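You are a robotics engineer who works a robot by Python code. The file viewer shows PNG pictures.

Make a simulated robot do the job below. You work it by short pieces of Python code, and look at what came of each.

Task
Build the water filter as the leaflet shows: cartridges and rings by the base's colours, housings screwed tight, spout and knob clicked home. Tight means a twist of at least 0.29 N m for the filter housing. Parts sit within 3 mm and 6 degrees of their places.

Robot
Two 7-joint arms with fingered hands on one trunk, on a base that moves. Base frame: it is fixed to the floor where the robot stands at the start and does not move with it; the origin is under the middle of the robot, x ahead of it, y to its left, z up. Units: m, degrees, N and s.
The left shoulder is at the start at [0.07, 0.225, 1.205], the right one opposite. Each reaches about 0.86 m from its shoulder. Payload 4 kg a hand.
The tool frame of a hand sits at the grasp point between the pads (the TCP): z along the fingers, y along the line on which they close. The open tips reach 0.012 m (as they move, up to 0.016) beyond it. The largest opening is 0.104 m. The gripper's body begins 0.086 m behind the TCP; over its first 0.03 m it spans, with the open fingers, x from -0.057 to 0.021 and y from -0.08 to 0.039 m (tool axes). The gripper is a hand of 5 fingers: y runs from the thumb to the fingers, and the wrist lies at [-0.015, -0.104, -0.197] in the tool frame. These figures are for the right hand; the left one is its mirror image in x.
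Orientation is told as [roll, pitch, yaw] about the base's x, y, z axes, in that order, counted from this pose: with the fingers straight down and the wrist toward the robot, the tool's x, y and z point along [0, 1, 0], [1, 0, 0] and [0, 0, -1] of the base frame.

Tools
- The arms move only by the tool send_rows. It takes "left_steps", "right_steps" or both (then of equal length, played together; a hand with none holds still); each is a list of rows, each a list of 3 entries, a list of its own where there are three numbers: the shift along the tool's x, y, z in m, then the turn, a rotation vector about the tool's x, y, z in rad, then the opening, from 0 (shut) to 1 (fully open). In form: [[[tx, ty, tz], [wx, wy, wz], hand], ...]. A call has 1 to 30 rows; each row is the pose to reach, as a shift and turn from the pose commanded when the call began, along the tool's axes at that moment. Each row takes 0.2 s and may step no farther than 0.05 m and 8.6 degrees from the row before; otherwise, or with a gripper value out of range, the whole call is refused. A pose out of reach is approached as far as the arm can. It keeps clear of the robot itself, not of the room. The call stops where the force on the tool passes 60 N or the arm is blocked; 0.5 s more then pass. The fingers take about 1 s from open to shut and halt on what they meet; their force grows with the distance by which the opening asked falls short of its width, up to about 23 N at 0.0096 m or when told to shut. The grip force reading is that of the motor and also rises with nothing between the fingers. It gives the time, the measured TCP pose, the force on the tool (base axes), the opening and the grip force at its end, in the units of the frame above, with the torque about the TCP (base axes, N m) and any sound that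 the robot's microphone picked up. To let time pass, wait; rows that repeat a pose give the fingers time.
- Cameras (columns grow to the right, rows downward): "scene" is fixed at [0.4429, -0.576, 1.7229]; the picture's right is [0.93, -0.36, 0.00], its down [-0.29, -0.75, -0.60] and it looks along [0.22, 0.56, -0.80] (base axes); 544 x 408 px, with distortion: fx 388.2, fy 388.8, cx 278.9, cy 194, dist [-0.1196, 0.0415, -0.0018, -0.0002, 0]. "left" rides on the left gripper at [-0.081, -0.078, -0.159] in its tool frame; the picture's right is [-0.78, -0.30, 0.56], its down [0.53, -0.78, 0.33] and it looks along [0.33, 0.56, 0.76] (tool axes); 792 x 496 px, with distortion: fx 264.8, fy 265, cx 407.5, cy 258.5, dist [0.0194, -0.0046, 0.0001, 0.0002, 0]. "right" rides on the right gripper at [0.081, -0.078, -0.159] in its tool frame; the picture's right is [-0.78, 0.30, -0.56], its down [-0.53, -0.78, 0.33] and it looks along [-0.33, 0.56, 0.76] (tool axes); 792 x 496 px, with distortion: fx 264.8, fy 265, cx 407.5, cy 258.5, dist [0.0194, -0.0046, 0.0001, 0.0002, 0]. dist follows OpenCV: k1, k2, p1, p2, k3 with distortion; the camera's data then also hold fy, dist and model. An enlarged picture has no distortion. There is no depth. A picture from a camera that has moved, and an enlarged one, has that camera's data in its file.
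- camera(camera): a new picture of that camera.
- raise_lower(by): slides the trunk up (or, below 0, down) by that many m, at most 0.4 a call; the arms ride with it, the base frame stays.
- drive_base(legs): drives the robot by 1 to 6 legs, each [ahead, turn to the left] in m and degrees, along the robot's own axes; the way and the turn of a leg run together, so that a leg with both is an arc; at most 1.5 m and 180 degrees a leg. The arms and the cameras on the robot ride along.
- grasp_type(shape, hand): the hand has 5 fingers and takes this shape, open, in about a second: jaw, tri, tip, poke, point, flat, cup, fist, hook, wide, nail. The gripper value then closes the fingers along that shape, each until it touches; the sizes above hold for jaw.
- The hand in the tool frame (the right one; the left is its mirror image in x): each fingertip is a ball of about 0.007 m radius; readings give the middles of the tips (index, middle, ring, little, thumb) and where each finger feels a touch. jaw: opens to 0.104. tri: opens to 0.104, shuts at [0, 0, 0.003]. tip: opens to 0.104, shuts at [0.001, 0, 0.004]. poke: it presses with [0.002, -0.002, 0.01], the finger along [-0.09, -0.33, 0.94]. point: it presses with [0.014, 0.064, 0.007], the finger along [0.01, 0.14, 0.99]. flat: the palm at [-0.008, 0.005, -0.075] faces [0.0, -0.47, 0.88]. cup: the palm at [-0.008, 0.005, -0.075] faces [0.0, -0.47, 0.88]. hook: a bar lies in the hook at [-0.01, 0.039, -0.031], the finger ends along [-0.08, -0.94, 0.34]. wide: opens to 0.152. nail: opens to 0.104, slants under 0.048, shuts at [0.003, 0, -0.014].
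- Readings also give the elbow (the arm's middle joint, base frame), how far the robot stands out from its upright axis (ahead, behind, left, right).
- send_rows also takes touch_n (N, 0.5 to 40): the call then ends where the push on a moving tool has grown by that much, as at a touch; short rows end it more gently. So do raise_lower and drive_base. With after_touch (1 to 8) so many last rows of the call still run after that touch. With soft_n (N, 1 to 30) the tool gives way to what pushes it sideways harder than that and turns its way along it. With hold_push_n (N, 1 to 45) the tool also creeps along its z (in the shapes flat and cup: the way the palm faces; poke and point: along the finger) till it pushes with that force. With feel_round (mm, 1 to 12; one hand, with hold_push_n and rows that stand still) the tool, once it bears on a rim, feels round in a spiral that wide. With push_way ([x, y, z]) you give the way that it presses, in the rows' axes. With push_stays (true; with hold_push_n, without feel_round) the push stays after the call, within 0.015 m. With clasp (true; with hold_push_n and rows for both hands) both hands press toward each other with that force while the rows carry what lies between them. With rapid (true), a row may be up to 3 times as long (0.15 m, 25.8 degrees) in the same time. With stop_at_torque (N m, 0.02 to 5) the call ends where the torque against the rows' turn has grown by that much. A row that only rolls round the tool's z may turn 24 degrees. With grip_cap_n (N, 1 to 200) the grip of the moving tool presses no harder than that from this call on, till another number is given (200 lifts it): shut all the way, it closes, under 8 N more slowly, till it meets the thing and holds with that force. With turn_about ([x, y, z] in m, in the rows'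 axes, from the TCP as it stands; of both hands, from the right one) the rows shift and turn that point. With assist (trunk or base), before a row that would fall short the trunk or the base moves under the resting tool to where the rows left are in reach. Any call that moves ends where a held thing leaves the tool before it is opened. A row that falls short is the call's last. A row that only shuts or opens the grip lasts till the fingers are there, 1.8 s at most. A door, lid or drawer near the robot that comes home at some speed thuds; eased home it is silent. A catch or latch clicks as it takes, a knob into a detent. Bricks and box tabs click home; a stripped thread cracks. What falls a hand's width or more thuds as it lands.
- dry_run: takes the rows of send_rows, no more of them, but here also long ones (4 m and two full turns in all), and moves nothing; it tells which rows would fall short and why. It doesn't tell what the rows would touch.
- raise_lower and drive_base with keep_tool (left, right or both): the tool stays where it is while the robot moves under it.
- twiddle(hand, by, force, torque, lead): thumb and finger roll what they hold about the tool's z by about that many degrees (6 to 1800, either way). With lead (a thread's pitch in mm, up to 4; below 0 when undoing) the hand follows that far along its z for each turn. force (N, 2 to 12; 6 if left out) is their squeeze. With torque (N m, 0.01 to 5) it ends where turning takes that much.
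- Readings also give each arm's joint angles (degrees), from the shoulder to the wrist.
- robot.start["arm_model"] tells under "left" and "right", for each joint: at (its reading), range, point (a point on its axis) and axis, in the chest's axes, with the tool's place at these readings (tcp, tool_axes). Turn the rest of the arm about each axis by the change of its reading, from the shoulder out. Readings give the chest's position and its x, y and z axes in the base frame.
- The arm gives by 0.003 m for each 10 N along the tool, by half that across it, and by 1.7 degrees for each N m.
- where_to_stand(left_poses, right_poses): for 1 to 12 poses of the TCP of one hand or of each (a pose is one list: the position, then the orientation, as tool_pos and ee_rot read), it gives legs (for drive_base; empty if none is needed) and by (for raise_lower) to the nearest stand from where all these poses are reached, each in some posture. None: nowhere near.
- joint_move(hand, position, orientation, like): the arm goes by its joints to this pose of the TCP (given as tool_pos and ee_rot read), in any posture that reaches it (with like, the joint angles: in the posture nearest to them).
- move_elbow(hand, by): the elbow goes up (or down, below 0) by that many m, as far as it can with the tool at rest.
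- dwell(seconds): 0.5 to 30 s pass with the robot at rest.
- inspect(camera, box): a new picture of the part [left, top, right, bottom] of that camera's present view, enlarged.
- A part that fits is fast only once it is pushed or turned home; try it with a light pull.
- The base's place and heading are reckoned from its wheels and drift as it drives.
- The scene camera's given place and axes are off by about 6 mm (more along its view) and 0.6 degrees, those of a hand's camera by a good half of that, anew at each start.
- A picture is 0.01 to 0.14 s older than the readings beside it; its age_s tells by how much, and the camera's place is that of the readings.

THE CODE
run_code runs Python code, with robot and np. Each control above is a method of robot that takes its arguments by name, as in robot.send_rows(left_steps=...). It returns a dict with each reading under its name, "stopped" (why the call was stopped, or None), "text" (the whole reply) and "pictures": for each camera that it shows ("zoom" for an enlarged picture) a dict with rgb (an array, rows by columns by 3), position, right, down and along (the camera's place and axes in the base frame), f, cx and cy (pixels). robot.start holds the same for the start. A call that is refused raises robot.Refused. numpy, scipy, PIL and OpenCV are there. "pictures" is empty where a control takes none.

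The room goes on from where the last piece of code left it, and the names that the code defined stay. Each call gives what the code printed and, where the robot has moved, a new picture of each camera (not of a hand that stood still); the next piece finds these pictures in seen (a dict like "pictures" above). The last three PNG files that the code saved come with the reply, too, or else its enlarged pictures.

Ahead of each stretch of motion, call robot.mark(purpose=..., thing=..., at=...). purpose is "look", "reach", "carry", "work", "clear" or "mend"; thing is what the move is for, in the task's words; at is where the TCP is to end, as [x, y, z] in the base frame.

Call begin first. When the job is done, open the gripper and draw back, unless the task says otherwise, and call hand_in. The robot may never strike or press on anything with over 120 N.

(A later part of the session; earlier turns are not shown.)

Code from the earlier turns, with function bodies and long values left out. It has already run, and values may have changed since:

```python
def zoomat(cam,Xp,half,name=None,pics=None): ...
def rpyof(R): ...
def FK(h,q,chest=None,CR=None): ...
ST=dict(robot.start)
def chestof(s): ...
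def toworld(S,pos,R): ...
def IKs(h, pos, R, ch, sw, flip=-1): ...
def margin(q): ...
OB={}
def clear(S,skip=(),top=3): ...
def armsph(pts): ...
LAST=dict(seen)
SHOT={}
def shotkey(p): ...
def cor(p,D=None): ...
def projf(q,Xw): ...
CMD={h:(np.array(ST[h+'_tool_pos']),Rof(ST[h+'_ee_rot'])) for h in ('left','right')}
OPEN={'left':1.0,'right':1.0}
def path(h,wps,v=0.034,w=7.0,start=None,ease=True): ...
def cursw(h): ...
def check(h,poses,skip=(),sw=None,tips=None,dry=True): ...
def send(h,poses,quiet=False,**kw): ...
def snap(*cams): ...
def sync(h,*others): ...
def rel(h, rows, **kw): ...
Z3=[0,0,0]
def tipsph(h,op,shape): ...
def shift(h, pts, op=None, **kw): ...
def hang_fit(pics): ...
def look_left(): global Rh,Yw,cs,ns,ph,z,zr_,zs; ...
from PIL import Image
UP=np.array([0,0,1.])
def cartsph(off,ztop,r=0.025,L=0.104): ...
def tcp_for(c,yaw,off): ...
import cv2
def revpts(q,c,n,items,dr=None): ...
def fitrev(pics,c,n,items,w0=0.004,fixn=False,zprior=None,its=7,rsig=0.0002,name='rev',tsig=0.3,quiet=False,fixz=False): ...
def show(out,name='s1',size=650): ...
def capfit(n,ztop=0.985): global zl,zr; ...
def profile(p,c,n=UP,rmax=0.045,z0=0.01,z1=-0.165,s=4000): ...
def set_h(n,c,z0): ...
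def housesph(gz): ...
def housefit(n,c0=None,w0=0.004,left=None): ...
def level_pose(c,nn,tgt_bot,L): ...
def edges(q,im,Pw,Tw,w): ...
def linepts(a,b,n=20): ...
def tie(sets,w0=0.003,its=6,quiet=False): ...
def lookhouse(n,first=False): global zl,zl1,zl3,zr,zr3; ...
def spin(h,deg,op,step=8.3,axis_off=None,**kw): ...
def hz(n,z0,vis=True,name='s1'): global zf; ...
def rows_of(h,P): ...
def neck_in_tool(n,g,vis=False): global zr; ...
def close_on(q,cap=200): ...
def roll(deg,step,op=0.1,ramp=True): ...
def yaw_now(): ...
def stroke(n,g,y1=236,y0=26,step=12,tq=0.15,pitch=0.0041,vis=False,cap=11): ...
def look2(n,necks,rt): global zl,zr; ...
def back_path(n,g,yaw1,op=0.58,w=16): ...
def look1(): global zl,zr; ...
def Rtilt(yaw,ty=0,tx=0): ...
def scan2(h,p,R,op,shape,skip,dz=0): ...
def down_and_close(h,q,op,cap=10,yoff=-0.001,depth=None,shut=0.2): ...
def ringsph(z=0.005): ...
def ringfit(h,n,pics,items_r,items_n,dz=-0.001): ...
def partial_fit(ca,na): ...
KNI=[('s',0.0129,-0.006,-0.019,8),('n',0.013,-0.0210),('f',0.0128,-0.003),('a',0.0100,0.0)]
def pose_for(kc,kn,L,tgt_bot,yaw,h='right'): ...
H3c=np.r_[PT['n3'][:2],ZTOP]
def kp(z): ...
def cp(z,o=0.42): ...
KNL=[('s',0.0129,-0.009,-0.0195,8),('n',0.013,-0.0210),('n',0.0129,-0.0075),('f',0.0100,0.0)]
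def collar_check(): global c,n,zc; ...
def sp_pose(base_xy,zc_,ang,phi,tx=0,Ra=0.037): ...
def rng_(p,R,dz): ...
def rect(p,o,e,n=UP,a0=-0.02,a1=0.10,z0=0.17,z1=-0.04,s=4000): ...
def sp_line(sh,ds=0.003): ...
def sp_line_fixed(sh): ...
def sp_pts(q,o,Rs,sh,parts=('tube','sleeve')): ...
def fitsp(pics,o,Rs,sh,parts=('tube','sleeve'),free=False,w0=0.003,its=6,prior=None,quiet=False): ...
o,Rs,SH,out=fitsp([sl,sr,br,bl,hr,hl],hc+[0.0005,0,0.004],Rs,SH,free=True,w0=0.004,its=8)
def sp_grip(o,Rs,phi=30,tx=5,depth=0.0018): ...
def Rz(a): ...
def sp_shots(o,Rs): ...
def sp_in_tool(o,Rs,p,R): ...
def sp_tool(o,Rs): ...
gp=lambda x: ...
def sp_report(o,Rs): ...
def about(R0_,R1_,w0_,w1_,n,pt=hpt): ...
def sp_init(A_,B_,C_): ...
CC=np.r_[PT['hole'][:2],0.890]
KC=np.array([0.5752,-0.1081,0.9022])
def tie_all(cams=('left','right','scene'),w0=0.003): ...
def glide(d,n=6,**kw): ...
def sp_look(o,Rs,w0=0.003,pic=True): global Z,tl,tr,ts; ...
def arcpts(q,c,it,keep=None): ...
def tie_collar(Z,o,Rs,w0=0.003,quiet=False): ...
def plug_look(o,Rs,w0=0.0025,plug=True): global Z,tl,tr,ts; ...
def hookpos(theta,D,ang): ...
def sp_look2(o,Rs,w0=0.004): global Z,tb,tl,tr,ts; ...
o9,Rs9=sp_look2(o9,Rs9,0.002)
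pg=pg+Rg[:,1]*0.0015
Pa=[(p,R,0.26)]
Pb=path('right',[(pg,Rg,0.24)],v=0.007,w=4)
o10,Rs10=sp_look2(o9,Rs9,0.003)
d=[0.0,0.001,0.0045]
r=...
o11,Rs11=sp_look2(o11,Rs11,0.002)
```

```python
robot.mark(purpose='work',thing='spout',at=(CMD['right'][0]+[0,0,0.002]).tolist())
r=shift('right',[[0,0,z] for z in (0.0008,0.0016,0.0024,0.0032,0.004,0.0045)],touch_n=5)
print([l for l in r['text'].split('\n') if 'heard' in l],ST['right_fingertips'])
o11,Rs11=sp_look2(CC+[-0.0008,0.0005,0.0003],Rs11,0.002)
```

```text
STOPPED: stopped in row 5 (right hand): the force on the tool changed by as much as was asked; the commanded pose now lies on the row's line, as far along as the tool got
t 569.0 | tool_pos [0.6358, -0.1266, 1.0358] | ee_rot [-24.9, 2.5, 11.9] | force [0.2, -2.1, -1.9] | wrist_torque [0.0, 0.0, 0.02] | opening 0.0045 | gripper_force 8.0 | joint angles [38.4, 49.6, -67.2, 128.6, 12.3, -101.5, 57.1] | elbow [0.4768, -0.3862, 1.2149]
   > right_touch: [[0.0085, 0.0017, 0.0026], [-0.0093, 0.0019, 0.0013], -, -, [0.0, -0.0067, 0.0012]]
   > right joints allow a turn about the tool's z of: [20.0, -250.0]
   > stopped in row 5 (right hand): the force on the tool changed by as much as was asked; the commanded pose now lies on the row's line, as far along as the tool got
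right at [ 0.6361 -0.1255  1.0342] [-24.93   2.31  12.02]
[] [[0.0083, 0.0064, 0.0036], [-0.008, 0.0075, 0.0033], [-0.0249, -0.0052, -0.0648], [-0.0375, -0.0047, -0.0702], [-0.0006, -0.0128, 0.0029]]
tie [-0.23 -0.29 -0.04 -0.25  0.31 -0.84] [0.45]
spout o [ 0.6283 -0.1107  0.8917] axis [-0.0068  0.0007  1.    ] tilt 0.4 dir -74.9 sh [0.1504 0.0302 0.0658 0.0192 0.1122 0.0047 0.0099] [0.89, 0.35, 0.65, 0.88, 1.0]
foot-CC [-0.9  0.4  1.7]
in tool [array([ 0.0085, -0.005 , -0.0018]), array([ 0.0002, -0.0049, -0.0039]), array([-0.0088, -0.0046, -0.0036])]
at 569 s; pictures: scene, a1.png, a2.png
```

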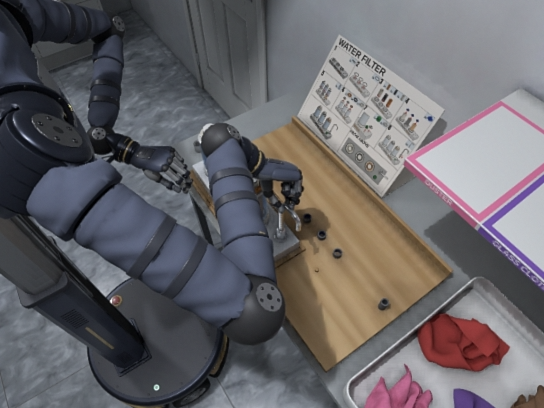

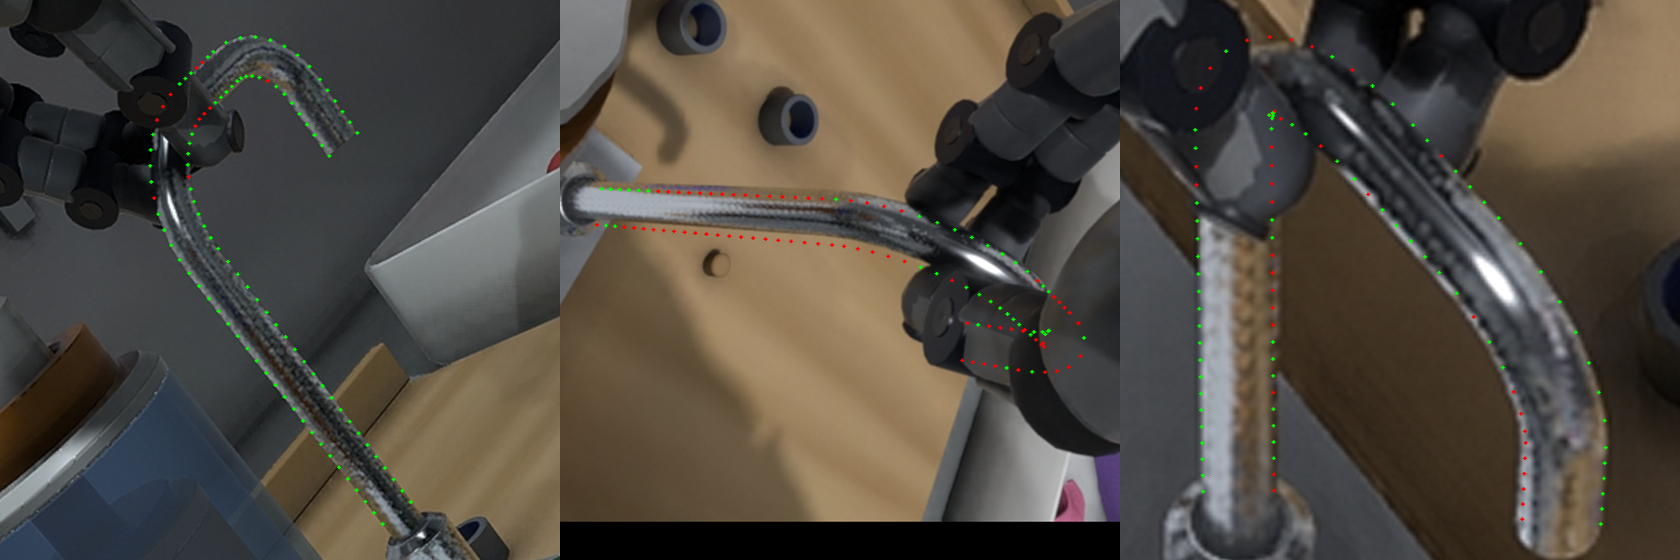

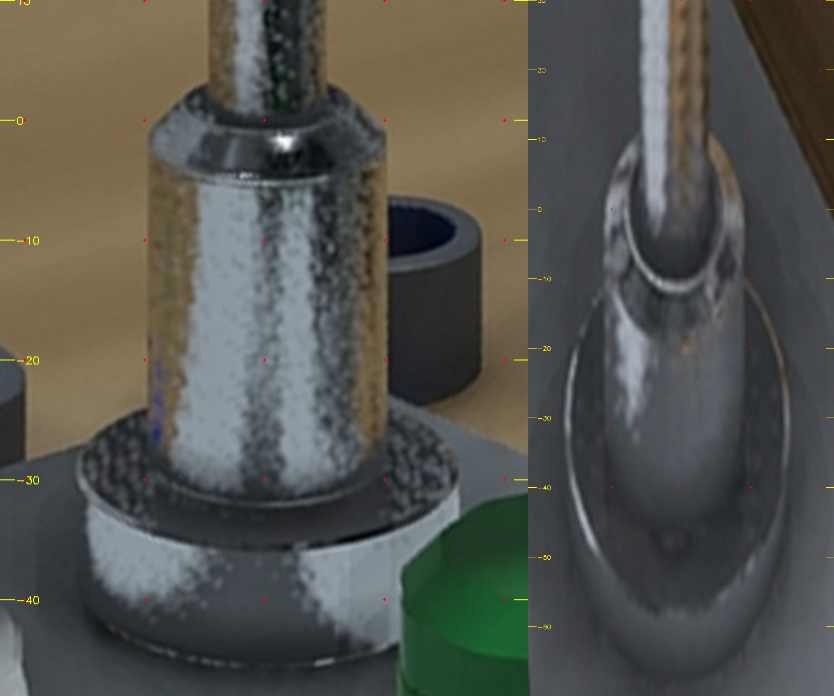

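```python
r=shift('right',[[0,0,z] for z in (0.0007,0.0014,0.0021,0.0028,0.0035,0.004)],touch_n=4.5)
print([l for l in r['text'].split('\n') if 'heard' in l],ST['right_fingertips'])
o11,Rs11=sp_look2(CC+[-0.0008,0.0005,0.0003],Rs11,0.002)
```

```text
STOPPED: stopped in row 5 (right hand): the force on the tool changed by as much as was asked; the commanded pose now lies on the row's line, as far along as the tool got
t 570.5 | tool_pos [0.6357, -0.1267, 1.0359] | ee_rot [-24.8, 2.4, 12.0] | force [1.7, -0.6, -1.5] | wrist_torque [-0.04, -0.02, 0.05] | opening 0.0036 | gripper_force 8.2 | joint angles [38.3, 49.7, -67.1, 128.7, 12.3, -101.4, 57.1] | elbow [0.4768, -0.3862, 1.2149]
   > right_touch: [[0.0086, 0.0017, 0.0031], [-0.0095, 0.0025, 0.0024], -, -, [-0.0002, -0.0067, 0.0017]]
   > right joints allow a turn about the tool's z of: [20.0, -250.0]
   > stopped in row 5 (right hand): the force on the tool changed by as much as was asked; the commanded pose now lies on the row's line, as far along as the tool got
right at [ 0.6359 -0.1256  1.0344] [-24.91   2.29  12.04]
[] [[0.0083, 0.0064, 0.0036], [-0.008, 0.0075, 0.0033], [-0.0256, -0.0044, -0.0666], [-0.0375, -0.0047, -0.0702], [-0.0006, -0.0128, 0.0029]]
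tie [-0.27 -0.3  -0.06 -0.23  0.36 -0.91] [0.47]
spout o [ 0.6282 -0.1107  0.8917] axis [-0.0053  0.      1.    ] tilt 0.3 dir -75.0 sh [0.1504 0.0302 0.0658 0.0192 0.1122 0.0047 0.0099] [0.88, 0.31, 0.64, 0.86, 1.0]
foot-CC [-0.9  0.4  1.7]
in tool [array([ 0.0088, -0.0047, -0.0014]), array([ 0.0001, -0.0046, -0.0037]), array([-0.0088, -0.0043, -0.0033])]
at 570 s; pictures: scene, a1.png, a2.png
```

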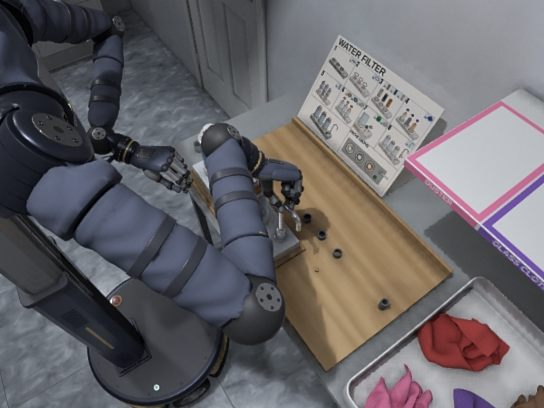

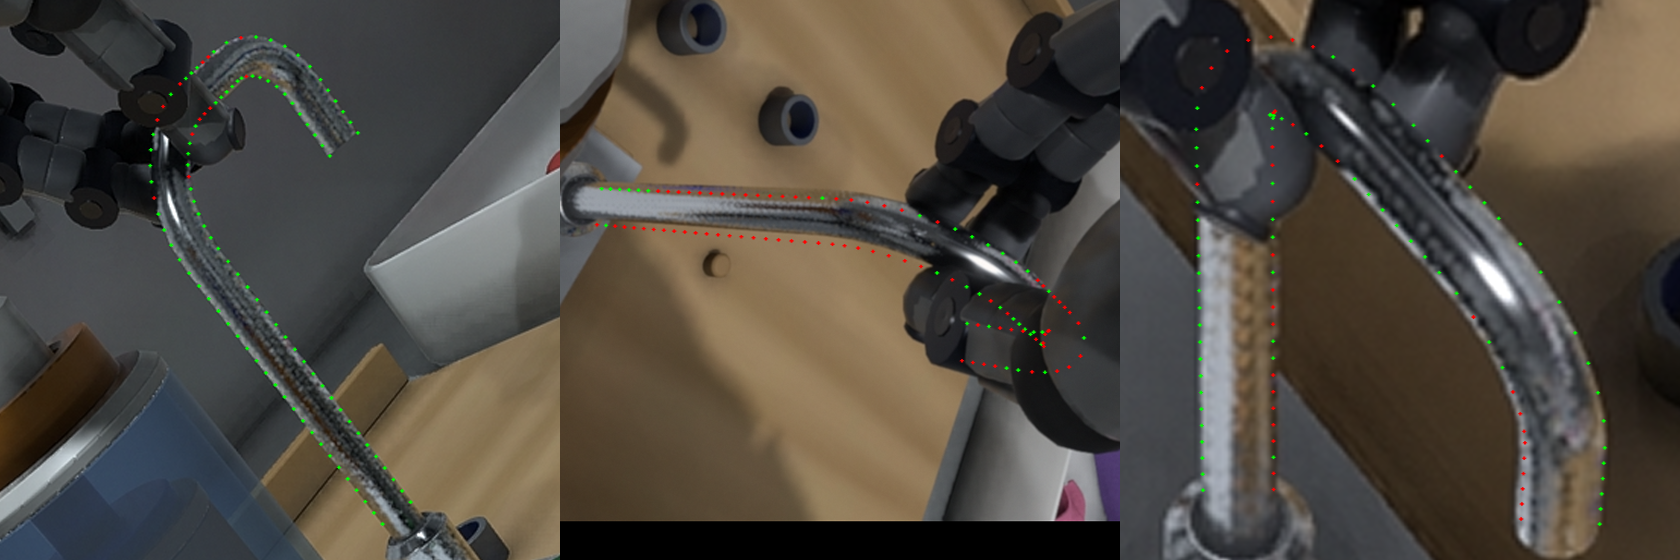

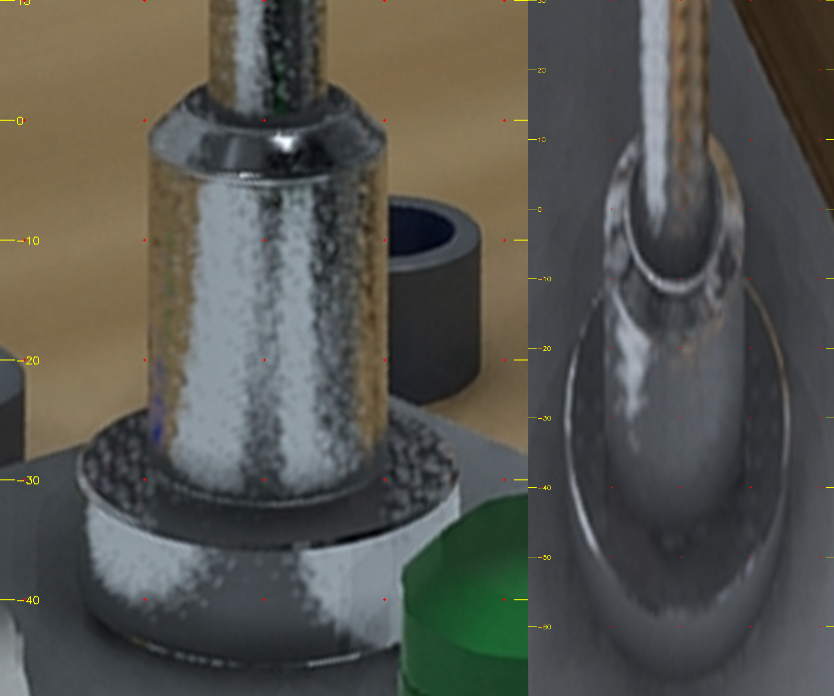

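```python
oS=np.array([0.6287,-0.1107,0.890]); RsS=Rz(-76)
L,_=sp_line_fixed(SH); OB['spout']=[('s',oS+np.outer(L[:,0],RsS[:,0])+np.outer(L[:,1],RsS[:,2]),0.0052),('c',oS,0.0102,0.89,0.921)]
ch_=chestof(ST); kg=np.array([0.5754,-0.1081,0.8925])
res=[]
for h in ('right','left'):
  for yaw in range(-90,61,15):
    for ty in (-20,-10,0,10,20):
      for tx in (-10,0,10,20):
        R_=Rtilt(yaw,ty,tx); p_=kg-R_@np.array([0,0.001,0.003])
        S=toworld(tipsph(h,0.040,'tri'),p_,R_); cl=clear(S,skip=('knob','stem','base','table'),top=1)[0]
        if cl[0]<0.008: continue
        best=None
        for sw in (40,60,80,100):
            q=IKs(h,p_,R_,ch_,-sw)
            if q is not None and margin(q)>3:
                ca=clear(armsph(FK(h,q,*ch_)[2]),top=1)[0][0]
                if ca>0.015: best=(best or [])+[(sw,int(margin(q)))]
        if best: res.append((cl[0],h,yaw,ty,tx,cl[1],clear(S,skip=[k for k in OB if k!='base'],top=1)[0][0],best))
for x in sorted(res,key=lambda x:(abs(x[3])+abs(x[4]),-x[0]))[:45]: print(x)
```

```text
(0.0091, 'right', -45, 0, 0, 'spout', 0.0034, [(40, 10), (60, 9), (80, 12), (100, 14)])
(0.0132, 'right', -60, 10, 0, 'H3', 0.0015, [(40, 8), (60, 7), (80, 9)])
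(0.0095, 'right', -45, 10, 0, 'collar', 0.0015, [(40, 19), (60, 16), (80, 17), (100, 7)])
(0.009, 'right', -45, 0, 10, 'spout', -0.0011, [(40, 14), (60, 16), (80, 21), (100, 22)])
(0.015, 'right', -60, 20, 0, 'H3', -0.0003, [(40, 16), (60, 12)])
(0.0146, 'right', -60, 10, 10, 'collar', -0.0029, [(40, 16), (60, 17), (80, 16)])
(0.0145, 'right', -60, 0, 20, 'H3', -0.0054, [(40, 12), (60, 17), (80, 26), (100, 17)])
(0.0117, 'right', -45, 10, -10, 'collar', 0.0004, [(40, 12), (60, 7), (80, 7)])
(0.01, 'right', -45, 20, 0, 'collar', -0.0003, [(40, 25), (60, 25), (80, 18)])
(0.0098, 'right', -75, 0, 20, 'H3', -0.0054, [(40, 8), (60, 14), (80, 16), (100, 4)])
(0.0093, 'left', -60, 20, 0, 'spout', 0.0024, [(40, 17), (60, 17), (80, 13), (100, 7)])
(0.0086, 'right', -45, 10, 10, 'collar', -0.0029, [(40, 25), (60, 25), (80, 26), (100, 15)])
(0.0084, 'right', -75, 10, 10, 'H3', -0.0029, [(40, 8), (60, 10)])
(0.0141, 'right', -60, 20, 10, 'collar', -0.0045, [(40, 25), (60, 24), (80, 10)])
(0.014, 'right', -60, 10, 20, 'collar', -0.0072, [(40, 22), (60, 26), (80, 25), (100, 9)])
(0.0129, 'right', -45, 20, -10, 'collar', 0.0006, [(40, 20), (60, 13), (80, 9)])
(0.0126, 'right', -60, 20, -10, 'H3', 0.0006, [(40, 5), (100, 4)])
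(0.012, 'right', -75, 10, 20, 'H3', -0.0072, [(40, 16), (60, 20), (80, 9)])
(0.011, 'right', -75, 20, 10, 'H3', -0.0045, [(40, 15), (60, 11), (100, 5)])
(0.011, 'left', -75, 20, 10, 'H3', -0.0019, [(40, 14), (60, 14), (80, 11), (100, 5)])
(0.0087, 'right', -30, 20, -10, 'collar', 0.0006, [(40, 26), (60, 26), (80, 23), (100, 8)])
(0.0086, 'right', -90, 10, 20, 'H3', -0.0072, [(40, 10), (60, 8), (100, 3)])
(0.0086, 'left', -90, 10, 20, 'H3', -0.0054, [(40, 6), (60, 7), (80, 5)])
(0.0082, 'right', -45, 20, 10, 'collar', -0.0045, [(40, 24), (60, 24), (80, 24), (100, 10)])
(0.008, 'left', -60, 20, 10, 'spout', -0.0019, [(40, 11), (60, 10), (80, 7)])
(0.0131, 'right', -75, 20, 20, 'H3', -0.0086, [(40, 25), (60, 19)])
(0.0131, 'left', -75, 20, 20, 'H3', -0.006, [(40, 7), (60, 6), (80, 4)])
(0.0128, 'right', -60, 20, 20, 'collar', -0.0086, [(40, 24), (60, 24), (80, 20)])
(0.0091, 'right', -90, 20, 20, 'H3', -0.0086, [(40, 16), (100, 14)])
(0.0091, 'left', -90, 20, 20, 'H3', -0.006, [(40, 9), (60, 9), (80, 7)])
at 570 s; pictures: none, as the robot has not moved
```

```python
kg=np.array([0.5754,-0.1081,0.8935]); res=[]
for yaw in range(-66,-43,3):
    for ty in (5,10,15):
      for tx in (-3,0,4,8):
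        R_=Rtilt(yaw,ty,tx); p_=kg-R_@np.array([0,0.001,0.003])
        cl=min(clear(toworld(tipsph('right',op,'tri'),p_,R_),skip=('knob','stem','base','table'),top=1)[0] for op in (0.038,0.024))
        ms=[IKs('right',p_,R_,ch_,-sw) for sw in (60,80)]
        res.append((cl[0],yaw,ty,tx,cl[1],[int(margin(q)) if q is not None else None for q in ms]))
for x in sorted(res,reverse=True)[:14]: print(x)
print('now sw',cursw('right'))
```

```text
(0.0155, -57, 15, -3, 'collar', [8, 7])
(0.0154, -60, 15, 4, 'collar', [14, 9])
(0.0153, -63, 15, 8, 'H3', [16, 8])
(0.015, -60, 15, 0, 'H3', [9, 6])
(0.015, -60, 10, 4, 'H3', [11, 12])
(0.0149, -57, 15, 0, 'collar', [11, 9])
(0.0149, -60, 10, 8, 'collar', [14, 15])
(0.0148, -60, 15, 8, 'collar', [18, 12])
(0.0148, -63, 10, 8, 'H3', [13, 12])
(0.0147, -57, 10, 0, 'collar', [9, 12])
(0.0147, -63, 15, 4, 'H3', [12, 6])
(0.0145, -57, 10, -3, 'H3', [6, 9])
(0.0143, -54, 15, -3, 'collar', [10, 9])
(0.0142, -66, 15, 8, 'H3', [14, 5])
now sw -69.88561697099364
at 570 s; pictures: none, as the robot has not moved
```

```python
p,R=CMD['right']; Rk=Rtilt(-58,10,3); pk=kg-Rk@np.array([0,0.001,0.003])
Pa=[(p,R,0.34)]; OPEN['right']=0.34
Pb=path('right',[(p-R[:,2]*0.03,R,0.36),([0.575,-0.135,1.075],Rtilt(-8,-12,3),0.38),([0.54,-0.15,1.01],Rtilt(-40,5,3),0.39),(pk+[-0.012,-0.012,0.045],Rtilt(-56,10,3),0.39),(pk+[-0.001,-0.001,0.018],Rk,0.39)],v=0.028,w=7)
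Pc=path('right',[(pk,Rk,0.38)],start=Pb[-1][:2],v=0.01)
OPEN['right']=0.0
for sw in (-60,-80): check('right',Pa+Pb+Pc,skip=('table','stem'),sw=sw,dry=(sw==-80))
for pk_,R_,o_ in Pb+Pc: print(pk_.round(3),clear(toworld(tipsph('right',o_*0.104,'tri'),pk_,R_),skip=('table','stem'),top=2),int(margin(IKs('right',pk_,R_,ch_,-70))))
```

```text
21 rows; clearance: [('hand', 'base', 0.0012, 20, 39), ('hand', 'knob', 0.0041, 18, 25), ('hand', 'spout', 0.0093, 1, 32), ('hand', 'collar', 0.0145, 20, 25), ('hand', 'H3', 0.0167, 18, 29), ('arm', 'H3', 0.0615, 20, 14)]
end q [  22.   40.  -71.  115.    4. -104.  141.]
21 rows; clearance: [('hand', 'base', 0.0012, 20, 39), ('hand', 'knob', 0.0041, 18, 25), ('hand', 'spout', 0.0093, 1, 32), ('hand', 'collar', 0.0145, 20, 25), ('hand', 'H3', 0.0167, 18, 29), ('arm', 'H3', 0.0614, 20, 14)]
end q [  44.   42.  -97.  115.   18. -100.  158.]
dry: every row is in reach
right fingertips at the last pose, as now bent (base frame): [[0.585, -0.11, 0.896], [0.572, -0.119, 0.894], [0.543, -0.128, 0.96], [0.532, -0.134, 0.962], [0.568, -0.098, 0.897]]
[ 0.636 -0.119  1.046] [(0.0107, 'spout', 32), (0.0645, 'H3', 32)] 11
[ 0.627 -0.115  1.067] [(0.0226, 'spout', 39), (0.0705, 'H3', 32)] 7
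[ 0.609 -0.122  1.071] [(0.0174, 'spout', 39), (0.0743, 'H3', 25)] 4
[ 0.593 -0.128  1.074] [(0.02, 'spout', 25), (0.0771, 'H3', 25)] 3
[ 0.579 -0.133  1.075] [(0.028, 'spout', 25), (0.0812, 'H3', 25)] 1
[ 0.569 -0.138  1.074] [(0.0348, 'spout', 25), (0.0848, 'H3', 25)] 1
[ 0.56  -0.141  1.066] [(0.0399, 'spout', 25), (0.0861, 'H3', 25)] 0
[ 0.552 -0.145  1.055] [(0.0433, 'spout', 24), (0.0866, 'H3', 25)] 0
[ 0.545 -0.148  1.04 ] [(0.0461, 'spout', 23), (0.0853, 'H3', 32)] 0
[ 0.541 -0.15   1.023] [(0.0483, 'spout', 22), (0.0829, 'H3', 32)] 1
[ 0.54  -0.149  1.004] [(0.0505, 'spout', 22), (0.0794, 'H3', 31)] 4
[ 0.547 -0.141  0.982] [(0.0501, 'spout', 22), (0.0655, 'H3', 30)] 6
[ 0.555 -0.129  0.96 ] [(0.0463, 'spout', 22), (0.0477, 'H3', 29)] 6
[ 0.564 -0.118  0.938] [(0.0283, 'knob', 25), (0.0318, 'H3', 29)] 7
[ 0.571 -0.111  0.921] [(0.0132, 'knob', 25), (0.0215, 'H3', 29)] 9
[ 0.574 -0.109  0.915] [(0.0083, 'knob', 25), (0.0173, 'H3', 29)] 10
[ 0.574 -0.108  0.911] [(0.0047, 'knob', 25), (0.0157, 'base', 39)] 10
[ 0.574 -0.108  0.904] [(0.0041, 'knob', 25), (0.0084, 'base', 39)] 11
[ 0.574 -0.108  0.899] [(0.0034, 'base', 39), (0.0047, 'knob', 25)] 12
[ 0.575 -0.108  0.897] [(0.0012, 'base', 39), (0.0049, 'knob', 25)] 12
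at 570 s; pictures: scene
```

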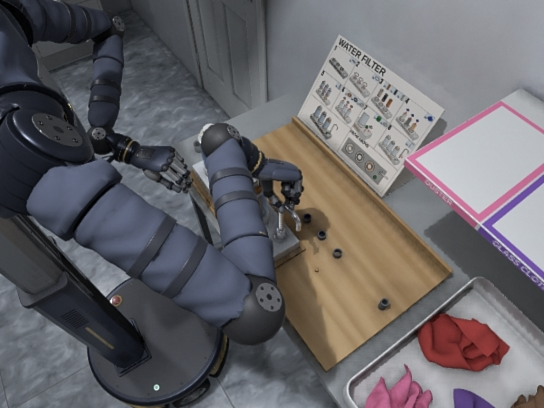

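```python
kg=np.array([0.5754,-0.1081,0.894]); pk=kg-Rk@np.array([0,0.001,0.003])
Pa=[(p,R,0.34)]; OPEN['right']=0.34
Pb=path('right',[(p-R[:,2]*0.03,R,0.36),([0.588,-0.142,1.07],Rtilt(2,-6,5),0.39),([0.556,-0.162,1.005],Rtilt(-32,10,7),0.41),(pk+[-0.012,-0.014,0.045],Rtilt(-54,11,4),0.41),(pk+[-0.0005,-0.0005,0.016],Rk,0.41)],v=0.028,w=7)
OPEN['right']=0.0
ms=[int(margin(IKs('right',a_,b_,ch_,-70))) for a_,b_,_ in Pb]; cs=[clear(toworld(tipsph('right',o_*0.104,'tri'),a_,b_),skip=('table','stem','knob','base'),top=1)[0][:2] for a_,b_,o_ in Pb]
print(ms,cs); check('right',Pa+Pb,skip=('table','stem'),sw=-70)
if min(ms)>=3 and min(c_[0] for c_ in cs)>0.009:
    robot.mark(purpose='clear',thing='spout',at=(p-R[:,2]*0.03).tolist())
    r=send('right',Pa); print(r.get('right_touch'),[l for l in r['text'].split('\n') if 'heard' in l])
    if not r['stopped'] and ST['right_opening']>0.028:
        robot.mark(purpose='reach',thing='green knob',at=pk.tolist())
        r=send('right',Pb)
    sync('right','left','scene'); p,R=CMD['right']
    zk=zoomat('right',KC-[0,0,0.006],0.03,'a1'); zl=zoomat('left',KC+[0.01,0,0.01],0.05,'a2')
    c,n,out=fitrev([zk],KC,UP,KNI,w0=0.003,fixn=True,zprior=(0.9022,0.0004),name='knob'); show(out,'a3')
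    print('grip point in tool',R.T@(c-[0,0,0.008]-p))
```

```text
[11, 9, 8, 5, 2, 1, 0, 0, 1, 3, 5, 8, 12, 10, 10, 10] [(0.0107, 'spout'), (0.0212, 'spout'), (0.0131, 'spout'), (0.0131, 'spout'), (0.0189, 'spout'), (0.0231, 'spout'), (0.0262, 'spout'), (0.0278, 'spout'), (0.0298, 'spout'), (0.0321, 'spout'), (0.0345, 'spout'), (0.036, 'spout'), (0.039, 'spout'), (0.034, 'H3'), (0.0217, 'H3'), (0.0165, 'H3')]
17 rows; clearance: [('hand', 'knob', 0.0084, 16, 25), ('hand', 'spout', 0.0092, 1, 32), ('hand', 'H3', 0.0165, 16, 29), ('hand', 'base', 0.0176, 16, 39), ('arm', 'H3', 0.0712, 16, 14), ('arm', 'otherarm', 0.0843, 16, 0)]
end q [  34.   43.  -83.  117.   13. -105.  149.]
dry: every row is in reach
right fingertips at the last pose, as now bent (base frame): [[0.585, -0.111, 0.913], [0.571, -0.119, 0.91], [0.543, -0.128, 0.977], [0.532, -0.134, 0.979], [0.567, -0.098, 0.914]]
at 570 s; pictures: scene
```

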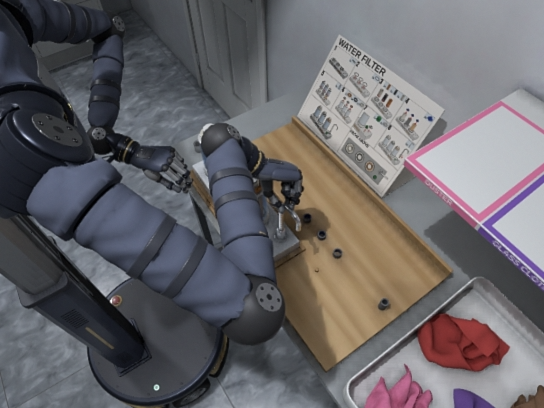

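```python
rng=np.random.default_rng(0); best=[]
def mk(v):
    OPEN['right']=0.34
    P_=path('right',[(p-R[:,2]*0.03,R,0.36),(v[0:3],Rtilt(*v[3:6]),0.39),(v[6:9],Rtilt(*v[9:12]),0.41),(pk+[-0.012,-0.014,0.045],Rtilt(-54,11,4),0.41),(pk+[-0.0005,-0.0005,0.016],Rk,0.41)],v=0.028,w=7); OPEN['right']=0.0
    return P_
def score(v):
    P_=mk(v); m=min(margin(IKs('right',a_,b_,ch_,-72)) for a_,b_,_ in P_)
    c_=min(clear(toworld(tipsph('right',o_*0.104,'tri'),a_,b_),skip=('table','stem','knob','base','wall','leaflet','bin','shelf','cup','rails','H1','hold1','hold2','hold3','holder'),top=1)[0][0] for a_,b_,o_ in P_[2:-2])
    return min(m,9)+min(c_,0.022)*500-0.15*len(P_),m,c_,len(P_)
v=np.array([0.58,-0.138,1.07,0,-12,14,0.552,-0.158,1.0,-28,2,16]); s0=score(v); sg=np.array([.006,.006,.005,4,3,3]*2)
for i in range(150):
    v2=v+rng.normal(size=12)*sg*0.7; s2=score(v2)
    if s2[0]>s0[0]: v,s0=v2,s2
print(v.round(3),s0); Pb=mk(v); check('right',Pa+Pb,skip=('table','stem'),sw=-72)
for a_,b_,o_ in Pb: print(a_.round(3),rpyof(b_).round(0))
```

```text
[  0.603  -0.15    1.088  -8.106  -6.914  11.608   0.545  -0.132   1.008 -42.363  -1.616  24.331] (np.float64(17.04037477658085), np.float64(8.74037477658085), 0.0229, 18)
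19 rows; clearance: [('hand', 'knob', 0.0084, 18, 25), ('hand', 'spout', 0.0093, 1, 32), ('hand', 'H3', 0.0165, 18, 29), ('hand', 'base', 0.0176, 18, 39), ('arm', 'H3', 0.0712, 18, 14), ('arm', 'otherarm', 0.0843, 18, 0)]
end q [  36.   43.  -86.  117.   14. -104.  151.]
dry: every row is in reach
right fingertips at the last pose, as now bent (base frame): [[0.585, -0.111, 0.913], [0.571, -0.119, 0.91], [0.543, -0.128, 0.977], [0.532, -0.134, 0.979], [0.567, -0.098, 0.914]]
[ 0.636 -0.119  1.046] [-25.   2.  12.]
[ 0.632 -0.116  1.07 ] [-24.   3.  11.]
[ 0.625 -0.127  1.078] [-19.   5.   6.]
[ 0.619 -0.136  1.083] [-15.   7.   2.]
[ 0.612 -0.145  1.086] [-11.   9.  -3.]
[ 0.605 -0.15   1.088] [-7. 11. -9.]
[ 0.594 -0.149  1.084] [ -6.  14. -15.]
[ 0.582 -0.147  1.075] [ -5.  16. -21.]
[ 0.57  -0.144  1.061] [ -4.  19. -27.]
[ 0.558 -0.14   1.044] [ -4.  22. -33.]
[ 0.548 -0.135  1.024] [ -3.  24. -39.]
[ 0.545 -0.131  1.   ] [ -0.  23. -45.]
[ 0.548 -0.129  0.985] [  3.  18. -47.]
[ 0.552 -0.127  0.973] [  7.  13. -49.]
[ 0.557 -0.125  0.959] [ 10.   7. -51.]
[ 0.565 -0.119  0.935] [ 11.   4. -54.]
[ 0.571 -0.112  0.92 ] [ 10.   3. -57.]
[ 0.574 -0.108  0.913] [ 10.   3. -57.]
at 570 s; pictures: scene
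```

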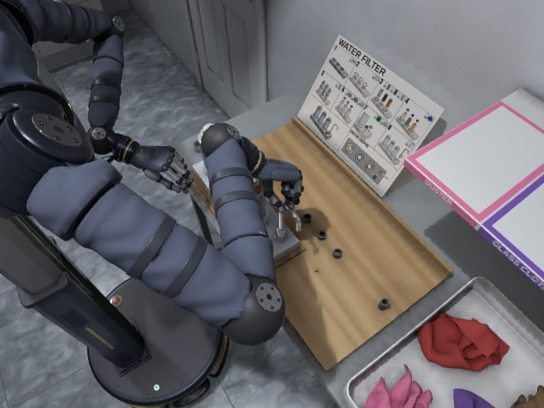

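```python
robot.mark(purpose='clear',thing='spout',at=(p-R[:,2]*0.03).tolist())
r=send('right',Pa); print(r.get('right_touch'),[l for l in r['text'].split('\n') if 'heard' in l])
if not r['stopped'] and ST['right_opening']>0.028:
    robot.mark(purpose='reach',thing='green knob',at=pk.tolist())
    r=send('right',Pb)
sync('right','left','scene'); p,R=CMD['right']
zk=zoomat('right',KC-[0,0,0.006],0.03,'a1'); zl=zoomat('left',KC+[0.01,0,0.03],0.07,'a2')
c,n,out=fitrev([zk],KC,UP,KNI,w0=0.003,fixn=True,zprior=(0.9022,0.0004),name='knob'); show(out,'a3')
print('grip point in tool',R.T@(c-[0,0,0.008]-p))
```

```text
t 572.2 | tool_pos [0.6344, -0.1271, 1.0359] | ee_rot [-24.9, 2.4, 11.9] | force [-0.1, 0.1, -1.2] | wrist_torque [-0.02, 0.01, -0.05] | opening 0.034 | gripper_force 0.1 | joint angles [38.3, 49.7, -67.1, 128.7, 12.4, -101.5, 57.0] | elbow [0.4768, -0.3862, 1.2149]
   > left_mean force: [0.1, -0.03, -0.22]
   > right_mean force: [0.25, -0.07, -0.37]
   > right joints allow a turn about the tool's z of: [20.0, -250.0]
   cmd [ 0.6359 -0.1256  1.0344] [-24.91   2.29  12.04]
None []
t 576.3 | tool_pos [0.5731, -0.1099, 0.9169] | ee_rot [9.5, 3.1, -57.6] | force [-0.7, -0.7, 0.5] | wrist_torque [-0.03, -0.03, 0.02] | opening 0.0415 | gripper_force 0.1 | joint angles [17.9, 39.8, -64.3, 118.0, 2.5, -107.1, 135.6] | elbow [0.4112, -0.3558, 1.138]
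   > right joints allow a turn about the tool's z of: [30.0, -360.0]
   cmd [ 0.574  -0.1082  0.913 ] [ 10.01   2.95 -57.48]
right at [ 0.5717 -0.1097  0.9165] [  9.35   2.96 -57.5 ]
knob c [ 0.576  -0.1059  0.9022] n [0. 0. 1.] tilt 0.0 inl [np.float64(0.09)] dr [[-0.0, -0.0, 0.0, 0.01]]
grip point in tool [0.0019 0.0002 0.0229]
at 576 s; pictures: scene, right, a1.png, a2.png, a3.png
```

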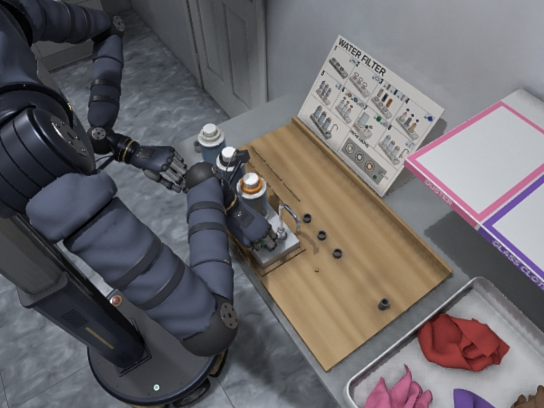

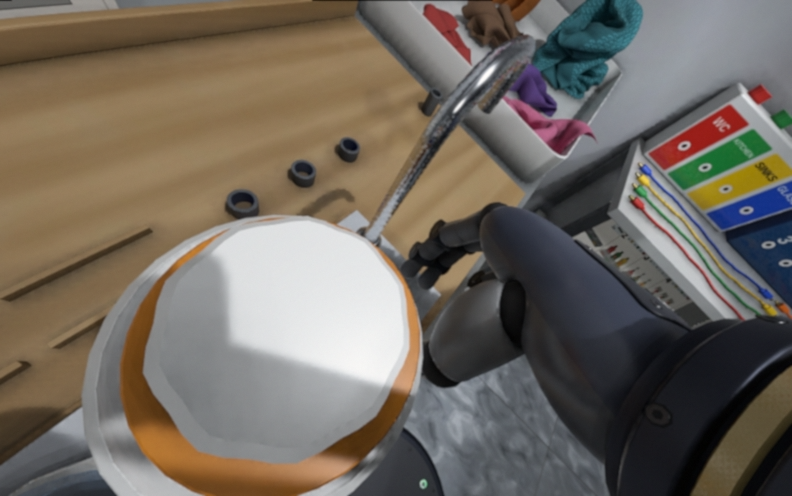

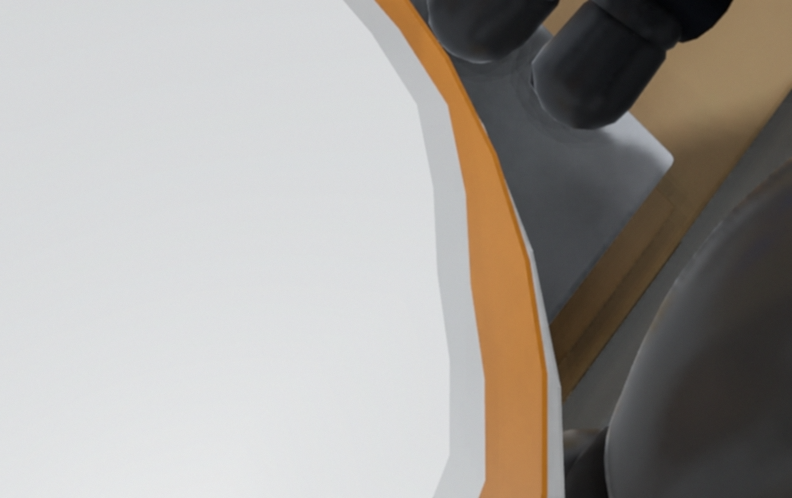

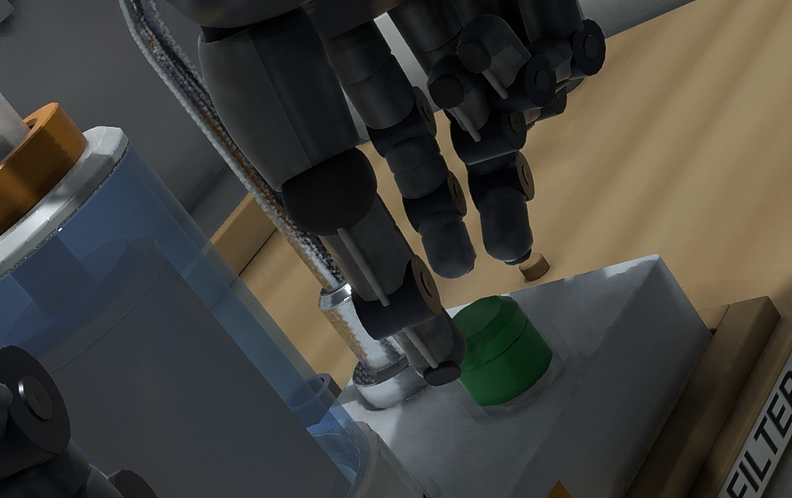

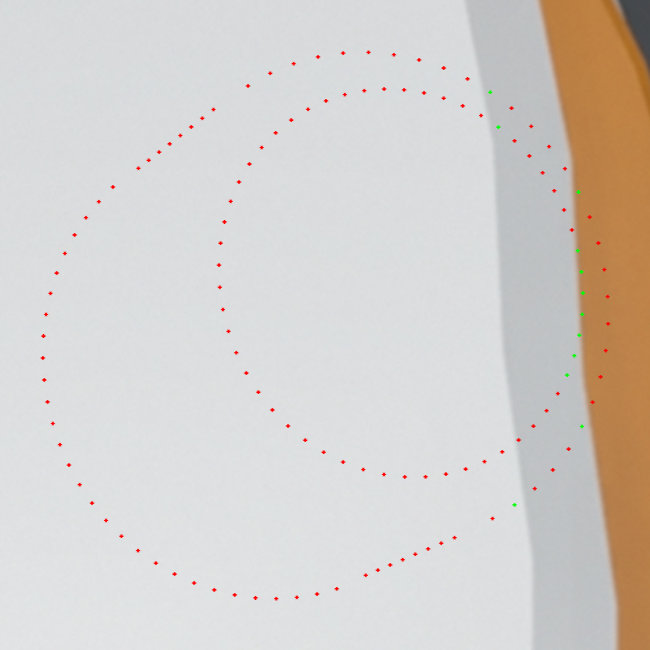

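```python
camw=np.array(LAST['right']['position']); print('camera',camw.round(3),'H3 top',H3c.round(3))
zc2=zoomat('left',np.array([0.58,-0.025,1.06]),0.05,'a1'); zs=zoomat('scene',np.array([0.58,-0.025,1.06]),0.05,'a2')
zl=zoomat('left',KC,0.03); SHOT.pop(shotkey(zl),None)
tie([(zl,[(KC,[('s',0.0129,-0.009,-0.0195,8),('n',0.013,-0.0210),('f',0.0100,0.0)])])],w0=0.004)
q=cor(zl); im=np.clip(zl['rgb'].astype(float)*2,0,255).astype(np.uint8)
for i in (0,1,4):
    Xw=p+R@np.array(ST['right_fingertips'][i]); u,v=projf(q,Xw[None])[0]; rr=0.007*q['f']/((Xw-q['position'])@q['along']); cv2.circle(im,(int(u),int(v)),int(rr),(255,0,0),1,cv2.LINE_AA)
for u,v in projf(q,revpts(q,KC,UP,KNL)[0]): cv2.circle(im,(int(u),int(v)),1,(255,255,0),-1)
Image.fromarray(im).save('a3.png'); print('grip point in tool',(R.T@(kg-p)).round(4),(pk-p).round(4))
```

```text
camera [ 0.58  -0.022  1.091] H3 top [ 0.587 -0.028  1.04 ]
tie [-0.46  0.07 -1.16  1.56  2.97 -0.41] [0.79]
grip point in tool [0.0002 0.0018 0.0228] [ 0.0028  0.002  -0.0195]
at 576 s; pictures: a1.png, a2.png, a3.png
```

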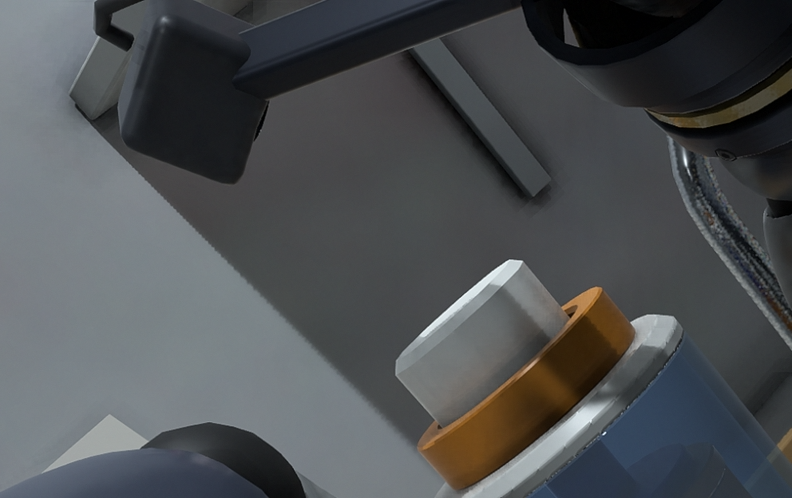

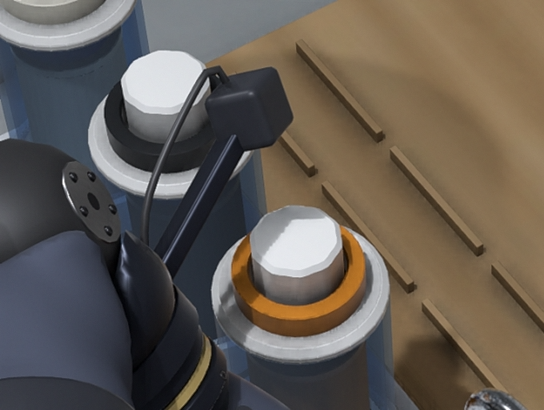

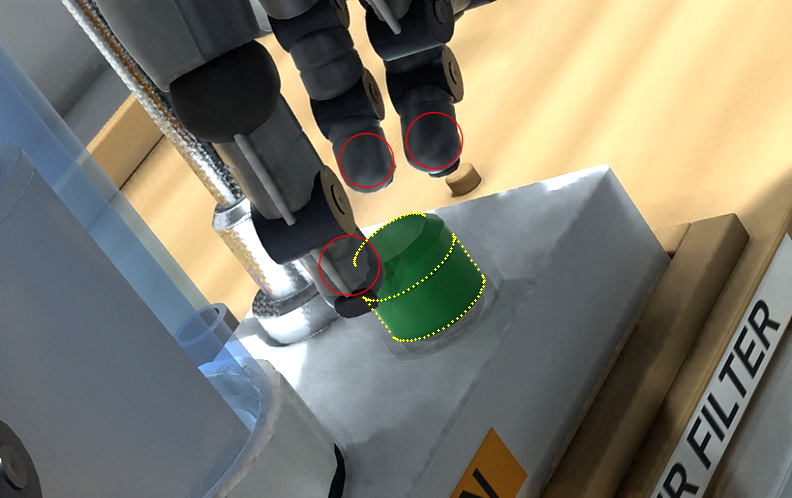

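```python
dv=pk-p+[0,0,0.001]
r=shift('right',[dv*[0.6,0.6,0.3],dv*[0.9,0.9,0.65],dv*[1,1,0.9],dv],op=0.39,touch_n=4)
p,R=CMD['right']; print('grip point in tool',(R.T@(kg-p)).round(4))
if not r['stopped']:
    r=rel('right',[[Z3,Z3,0.0]],grip_cap_n=12)
    if ST['right_gripper_force']<8: r=rel('right',[[Z3,Z3,0.0]])
print(ST['right_fingertips'])
snap('left'); zl0=zoomat('left',KC,0.03,'a1'); pr0=profile(zl0,np.r_[KC[:2],0.91],rmax=0.025,z0=0.005,z1=-0.04,s=12000); Image.fromarray(np.clip(pr0*1.8,0,255).astype(np.uint8)).save('a2.png')
```

```text
t 577.6 | tool_pos [0.577, -0.1068, 0.8974] | ee_rot [9.5, 3.2, -57.4] | force [-0.4, -0.2, 0.2] | wrist_torque [-0.03, -0.02, -0.01] | opening 0.0402 | gripper_force 0.0 | joint angles [17.3, 38.5, -64.7, 114.0, 1.3, -104.1, 135.7] | elbow [0.409, -0.3509, 1.1342]
   > right joints allow a turn about the tool's z of: [40.0, -360.0]
right at [ 0.5762 -0.106   0.8965] [  9.44   3.01 -57.4 ]
grip point in tool [-0.0022  0.0015  0.0021]
t 579.3 | tool_pos [0.5773, -0.1073, 0.8972] | ee_rot [9.5, 2.9, -57.5] | force [0.6, -1.4, 0.7] | wrist_torque [-0.04, -0.03, -0.04] | opening 0.0197 | gripper_force 8.5 | joint angles [17.3, 38.5, -64.8, 113.9, 1.3, -104.1, 135.7] | elbow [0.4112, -0.3501, 1.1289]
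   > left_mean force: [-0.06, 0.07, -0.08]
   > right_mean force: [0.48, -0.58, 0.17]
   > right_touch: [[0.0062, 0.0113, 0.0037], [-0.0064, 0.0129, 0.0053], -, -, [-0.0007, -0.0127, 0.0018]]
   > right joints allow a turn about the tool's z of: [40.0, -360.0]
right at [ 0.5765 -0.1064  0.8963] [  9.42   2.93 -57.45]
[[0.0081, 0.0152, 0.0044], [-0.0084, 0.0168, 0.0039], [-0.0248, -0.0074, -0.0616], [-0.0356, -0.0077, -0.0665], [0.0007, -0.0166, 0.0025]]
at 579 s; pictures: scene, right, a1.png, a2.png
```

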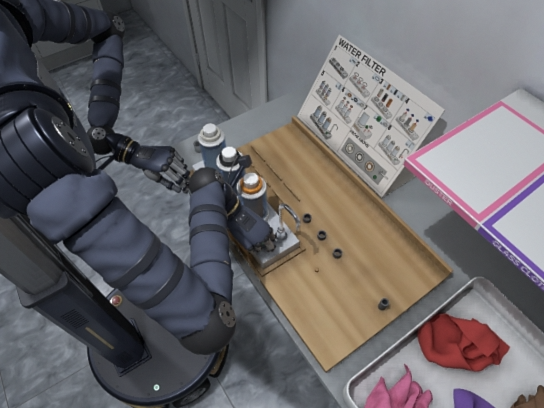

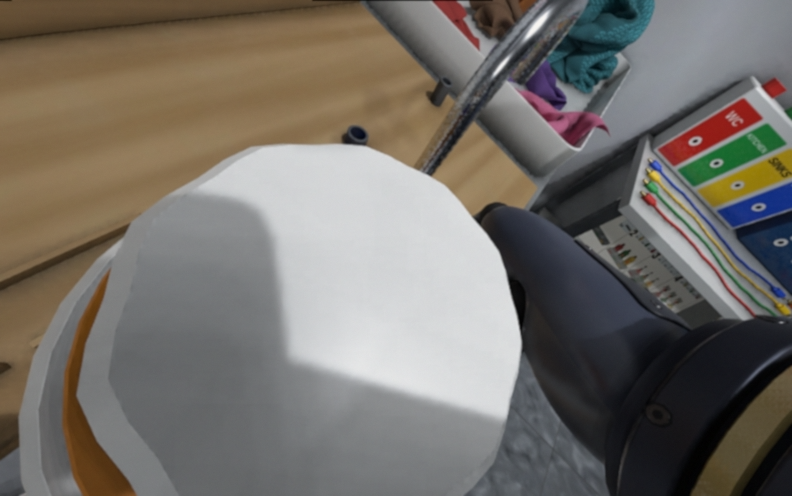

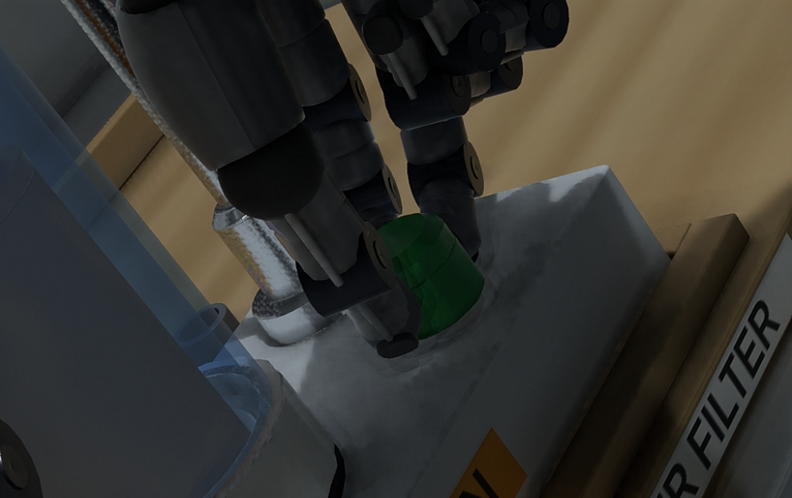

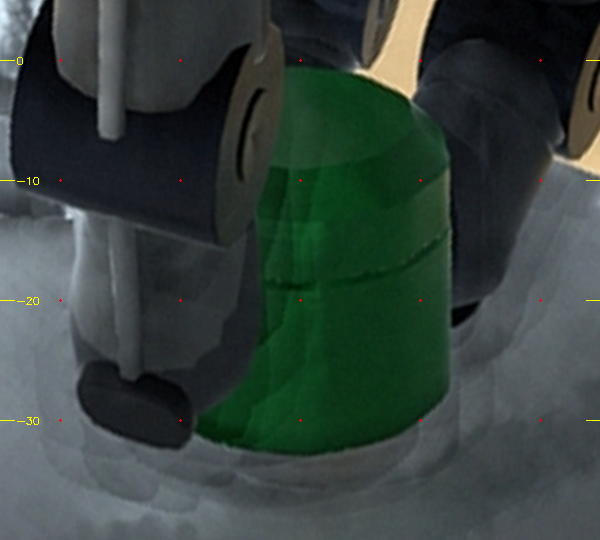

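```python
robot.mark(purpose='work',thing='green knob',at=(CMD['right'][0]+[0,0,0.002]).tolist())
r=shift('right',[[0,0,z] for z in (0.0008,0.0016,0.0024,0.0032,0.004,0.0048,0.0055)],touch_n=5,grip_cap_n=14)
print([l for l in r['text'].split('\n') if 'heard' in l],ST['right_fingertips'])
snap('left'); zl1=zoomat('left',KC,0.03); pr1=profile(zl1,np.r_[KC[:2],0.91],rmax=0.025,z0=0.005,z1=-0.04,s=12000); Image.fromarray(np.clip(np.hstack([pr0,pr1])*1.8,0,255).astype(np.uint8)).save('a2.png')
```

```text
STOPPED: stopped in row 5 (right hand): the force on the tool changed by as much as was asked; the commanded pose now lies on the row's line, as far along as the tool got
t 580.8 | tool_pos [0.5775, -0.1071, 0.8976] | ee_rot [9.5, 2.9, -57.5] | force [2.5, -0.6, -0.2] | wrist_torque [-0.08, -0.03, -0.02] | opening 0.0186 | gripper_force 13.6 | joint angles [17.2, 38.5, -64.6, 114.0, 1.2, -104.2, 135.7] | elbow [0.4086, -0.3545, 1.1321]
   > right_touch: [[0.0061, 0.0102, 0.0028], [-0.006, 0.0127, 0.0056], -, -, [-0.0004, -0.0117, 0.002]]
   > right joints allow a turn about the tool's z of: [40.0, -360.0]
   > stopped in row 5 (right hand): the force on the tool changed by as much as was asked; the commanded pose now lies on the row's line, as far along as the tool got
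right at [ 0.5767 -0.1064  0.8966] [  9.46   2.93 -57.46]
[] [[0.0077, 0.0153, 0.0037], [-0.0075, 0.0168, 0.0041], [-0.0246, -0.0053, -0.0661], [-0.0368, -0.0055, -0.0712], [0.0017, -0.0166, 0.003]]
at 581 s; pictures: scene, a2.png
```

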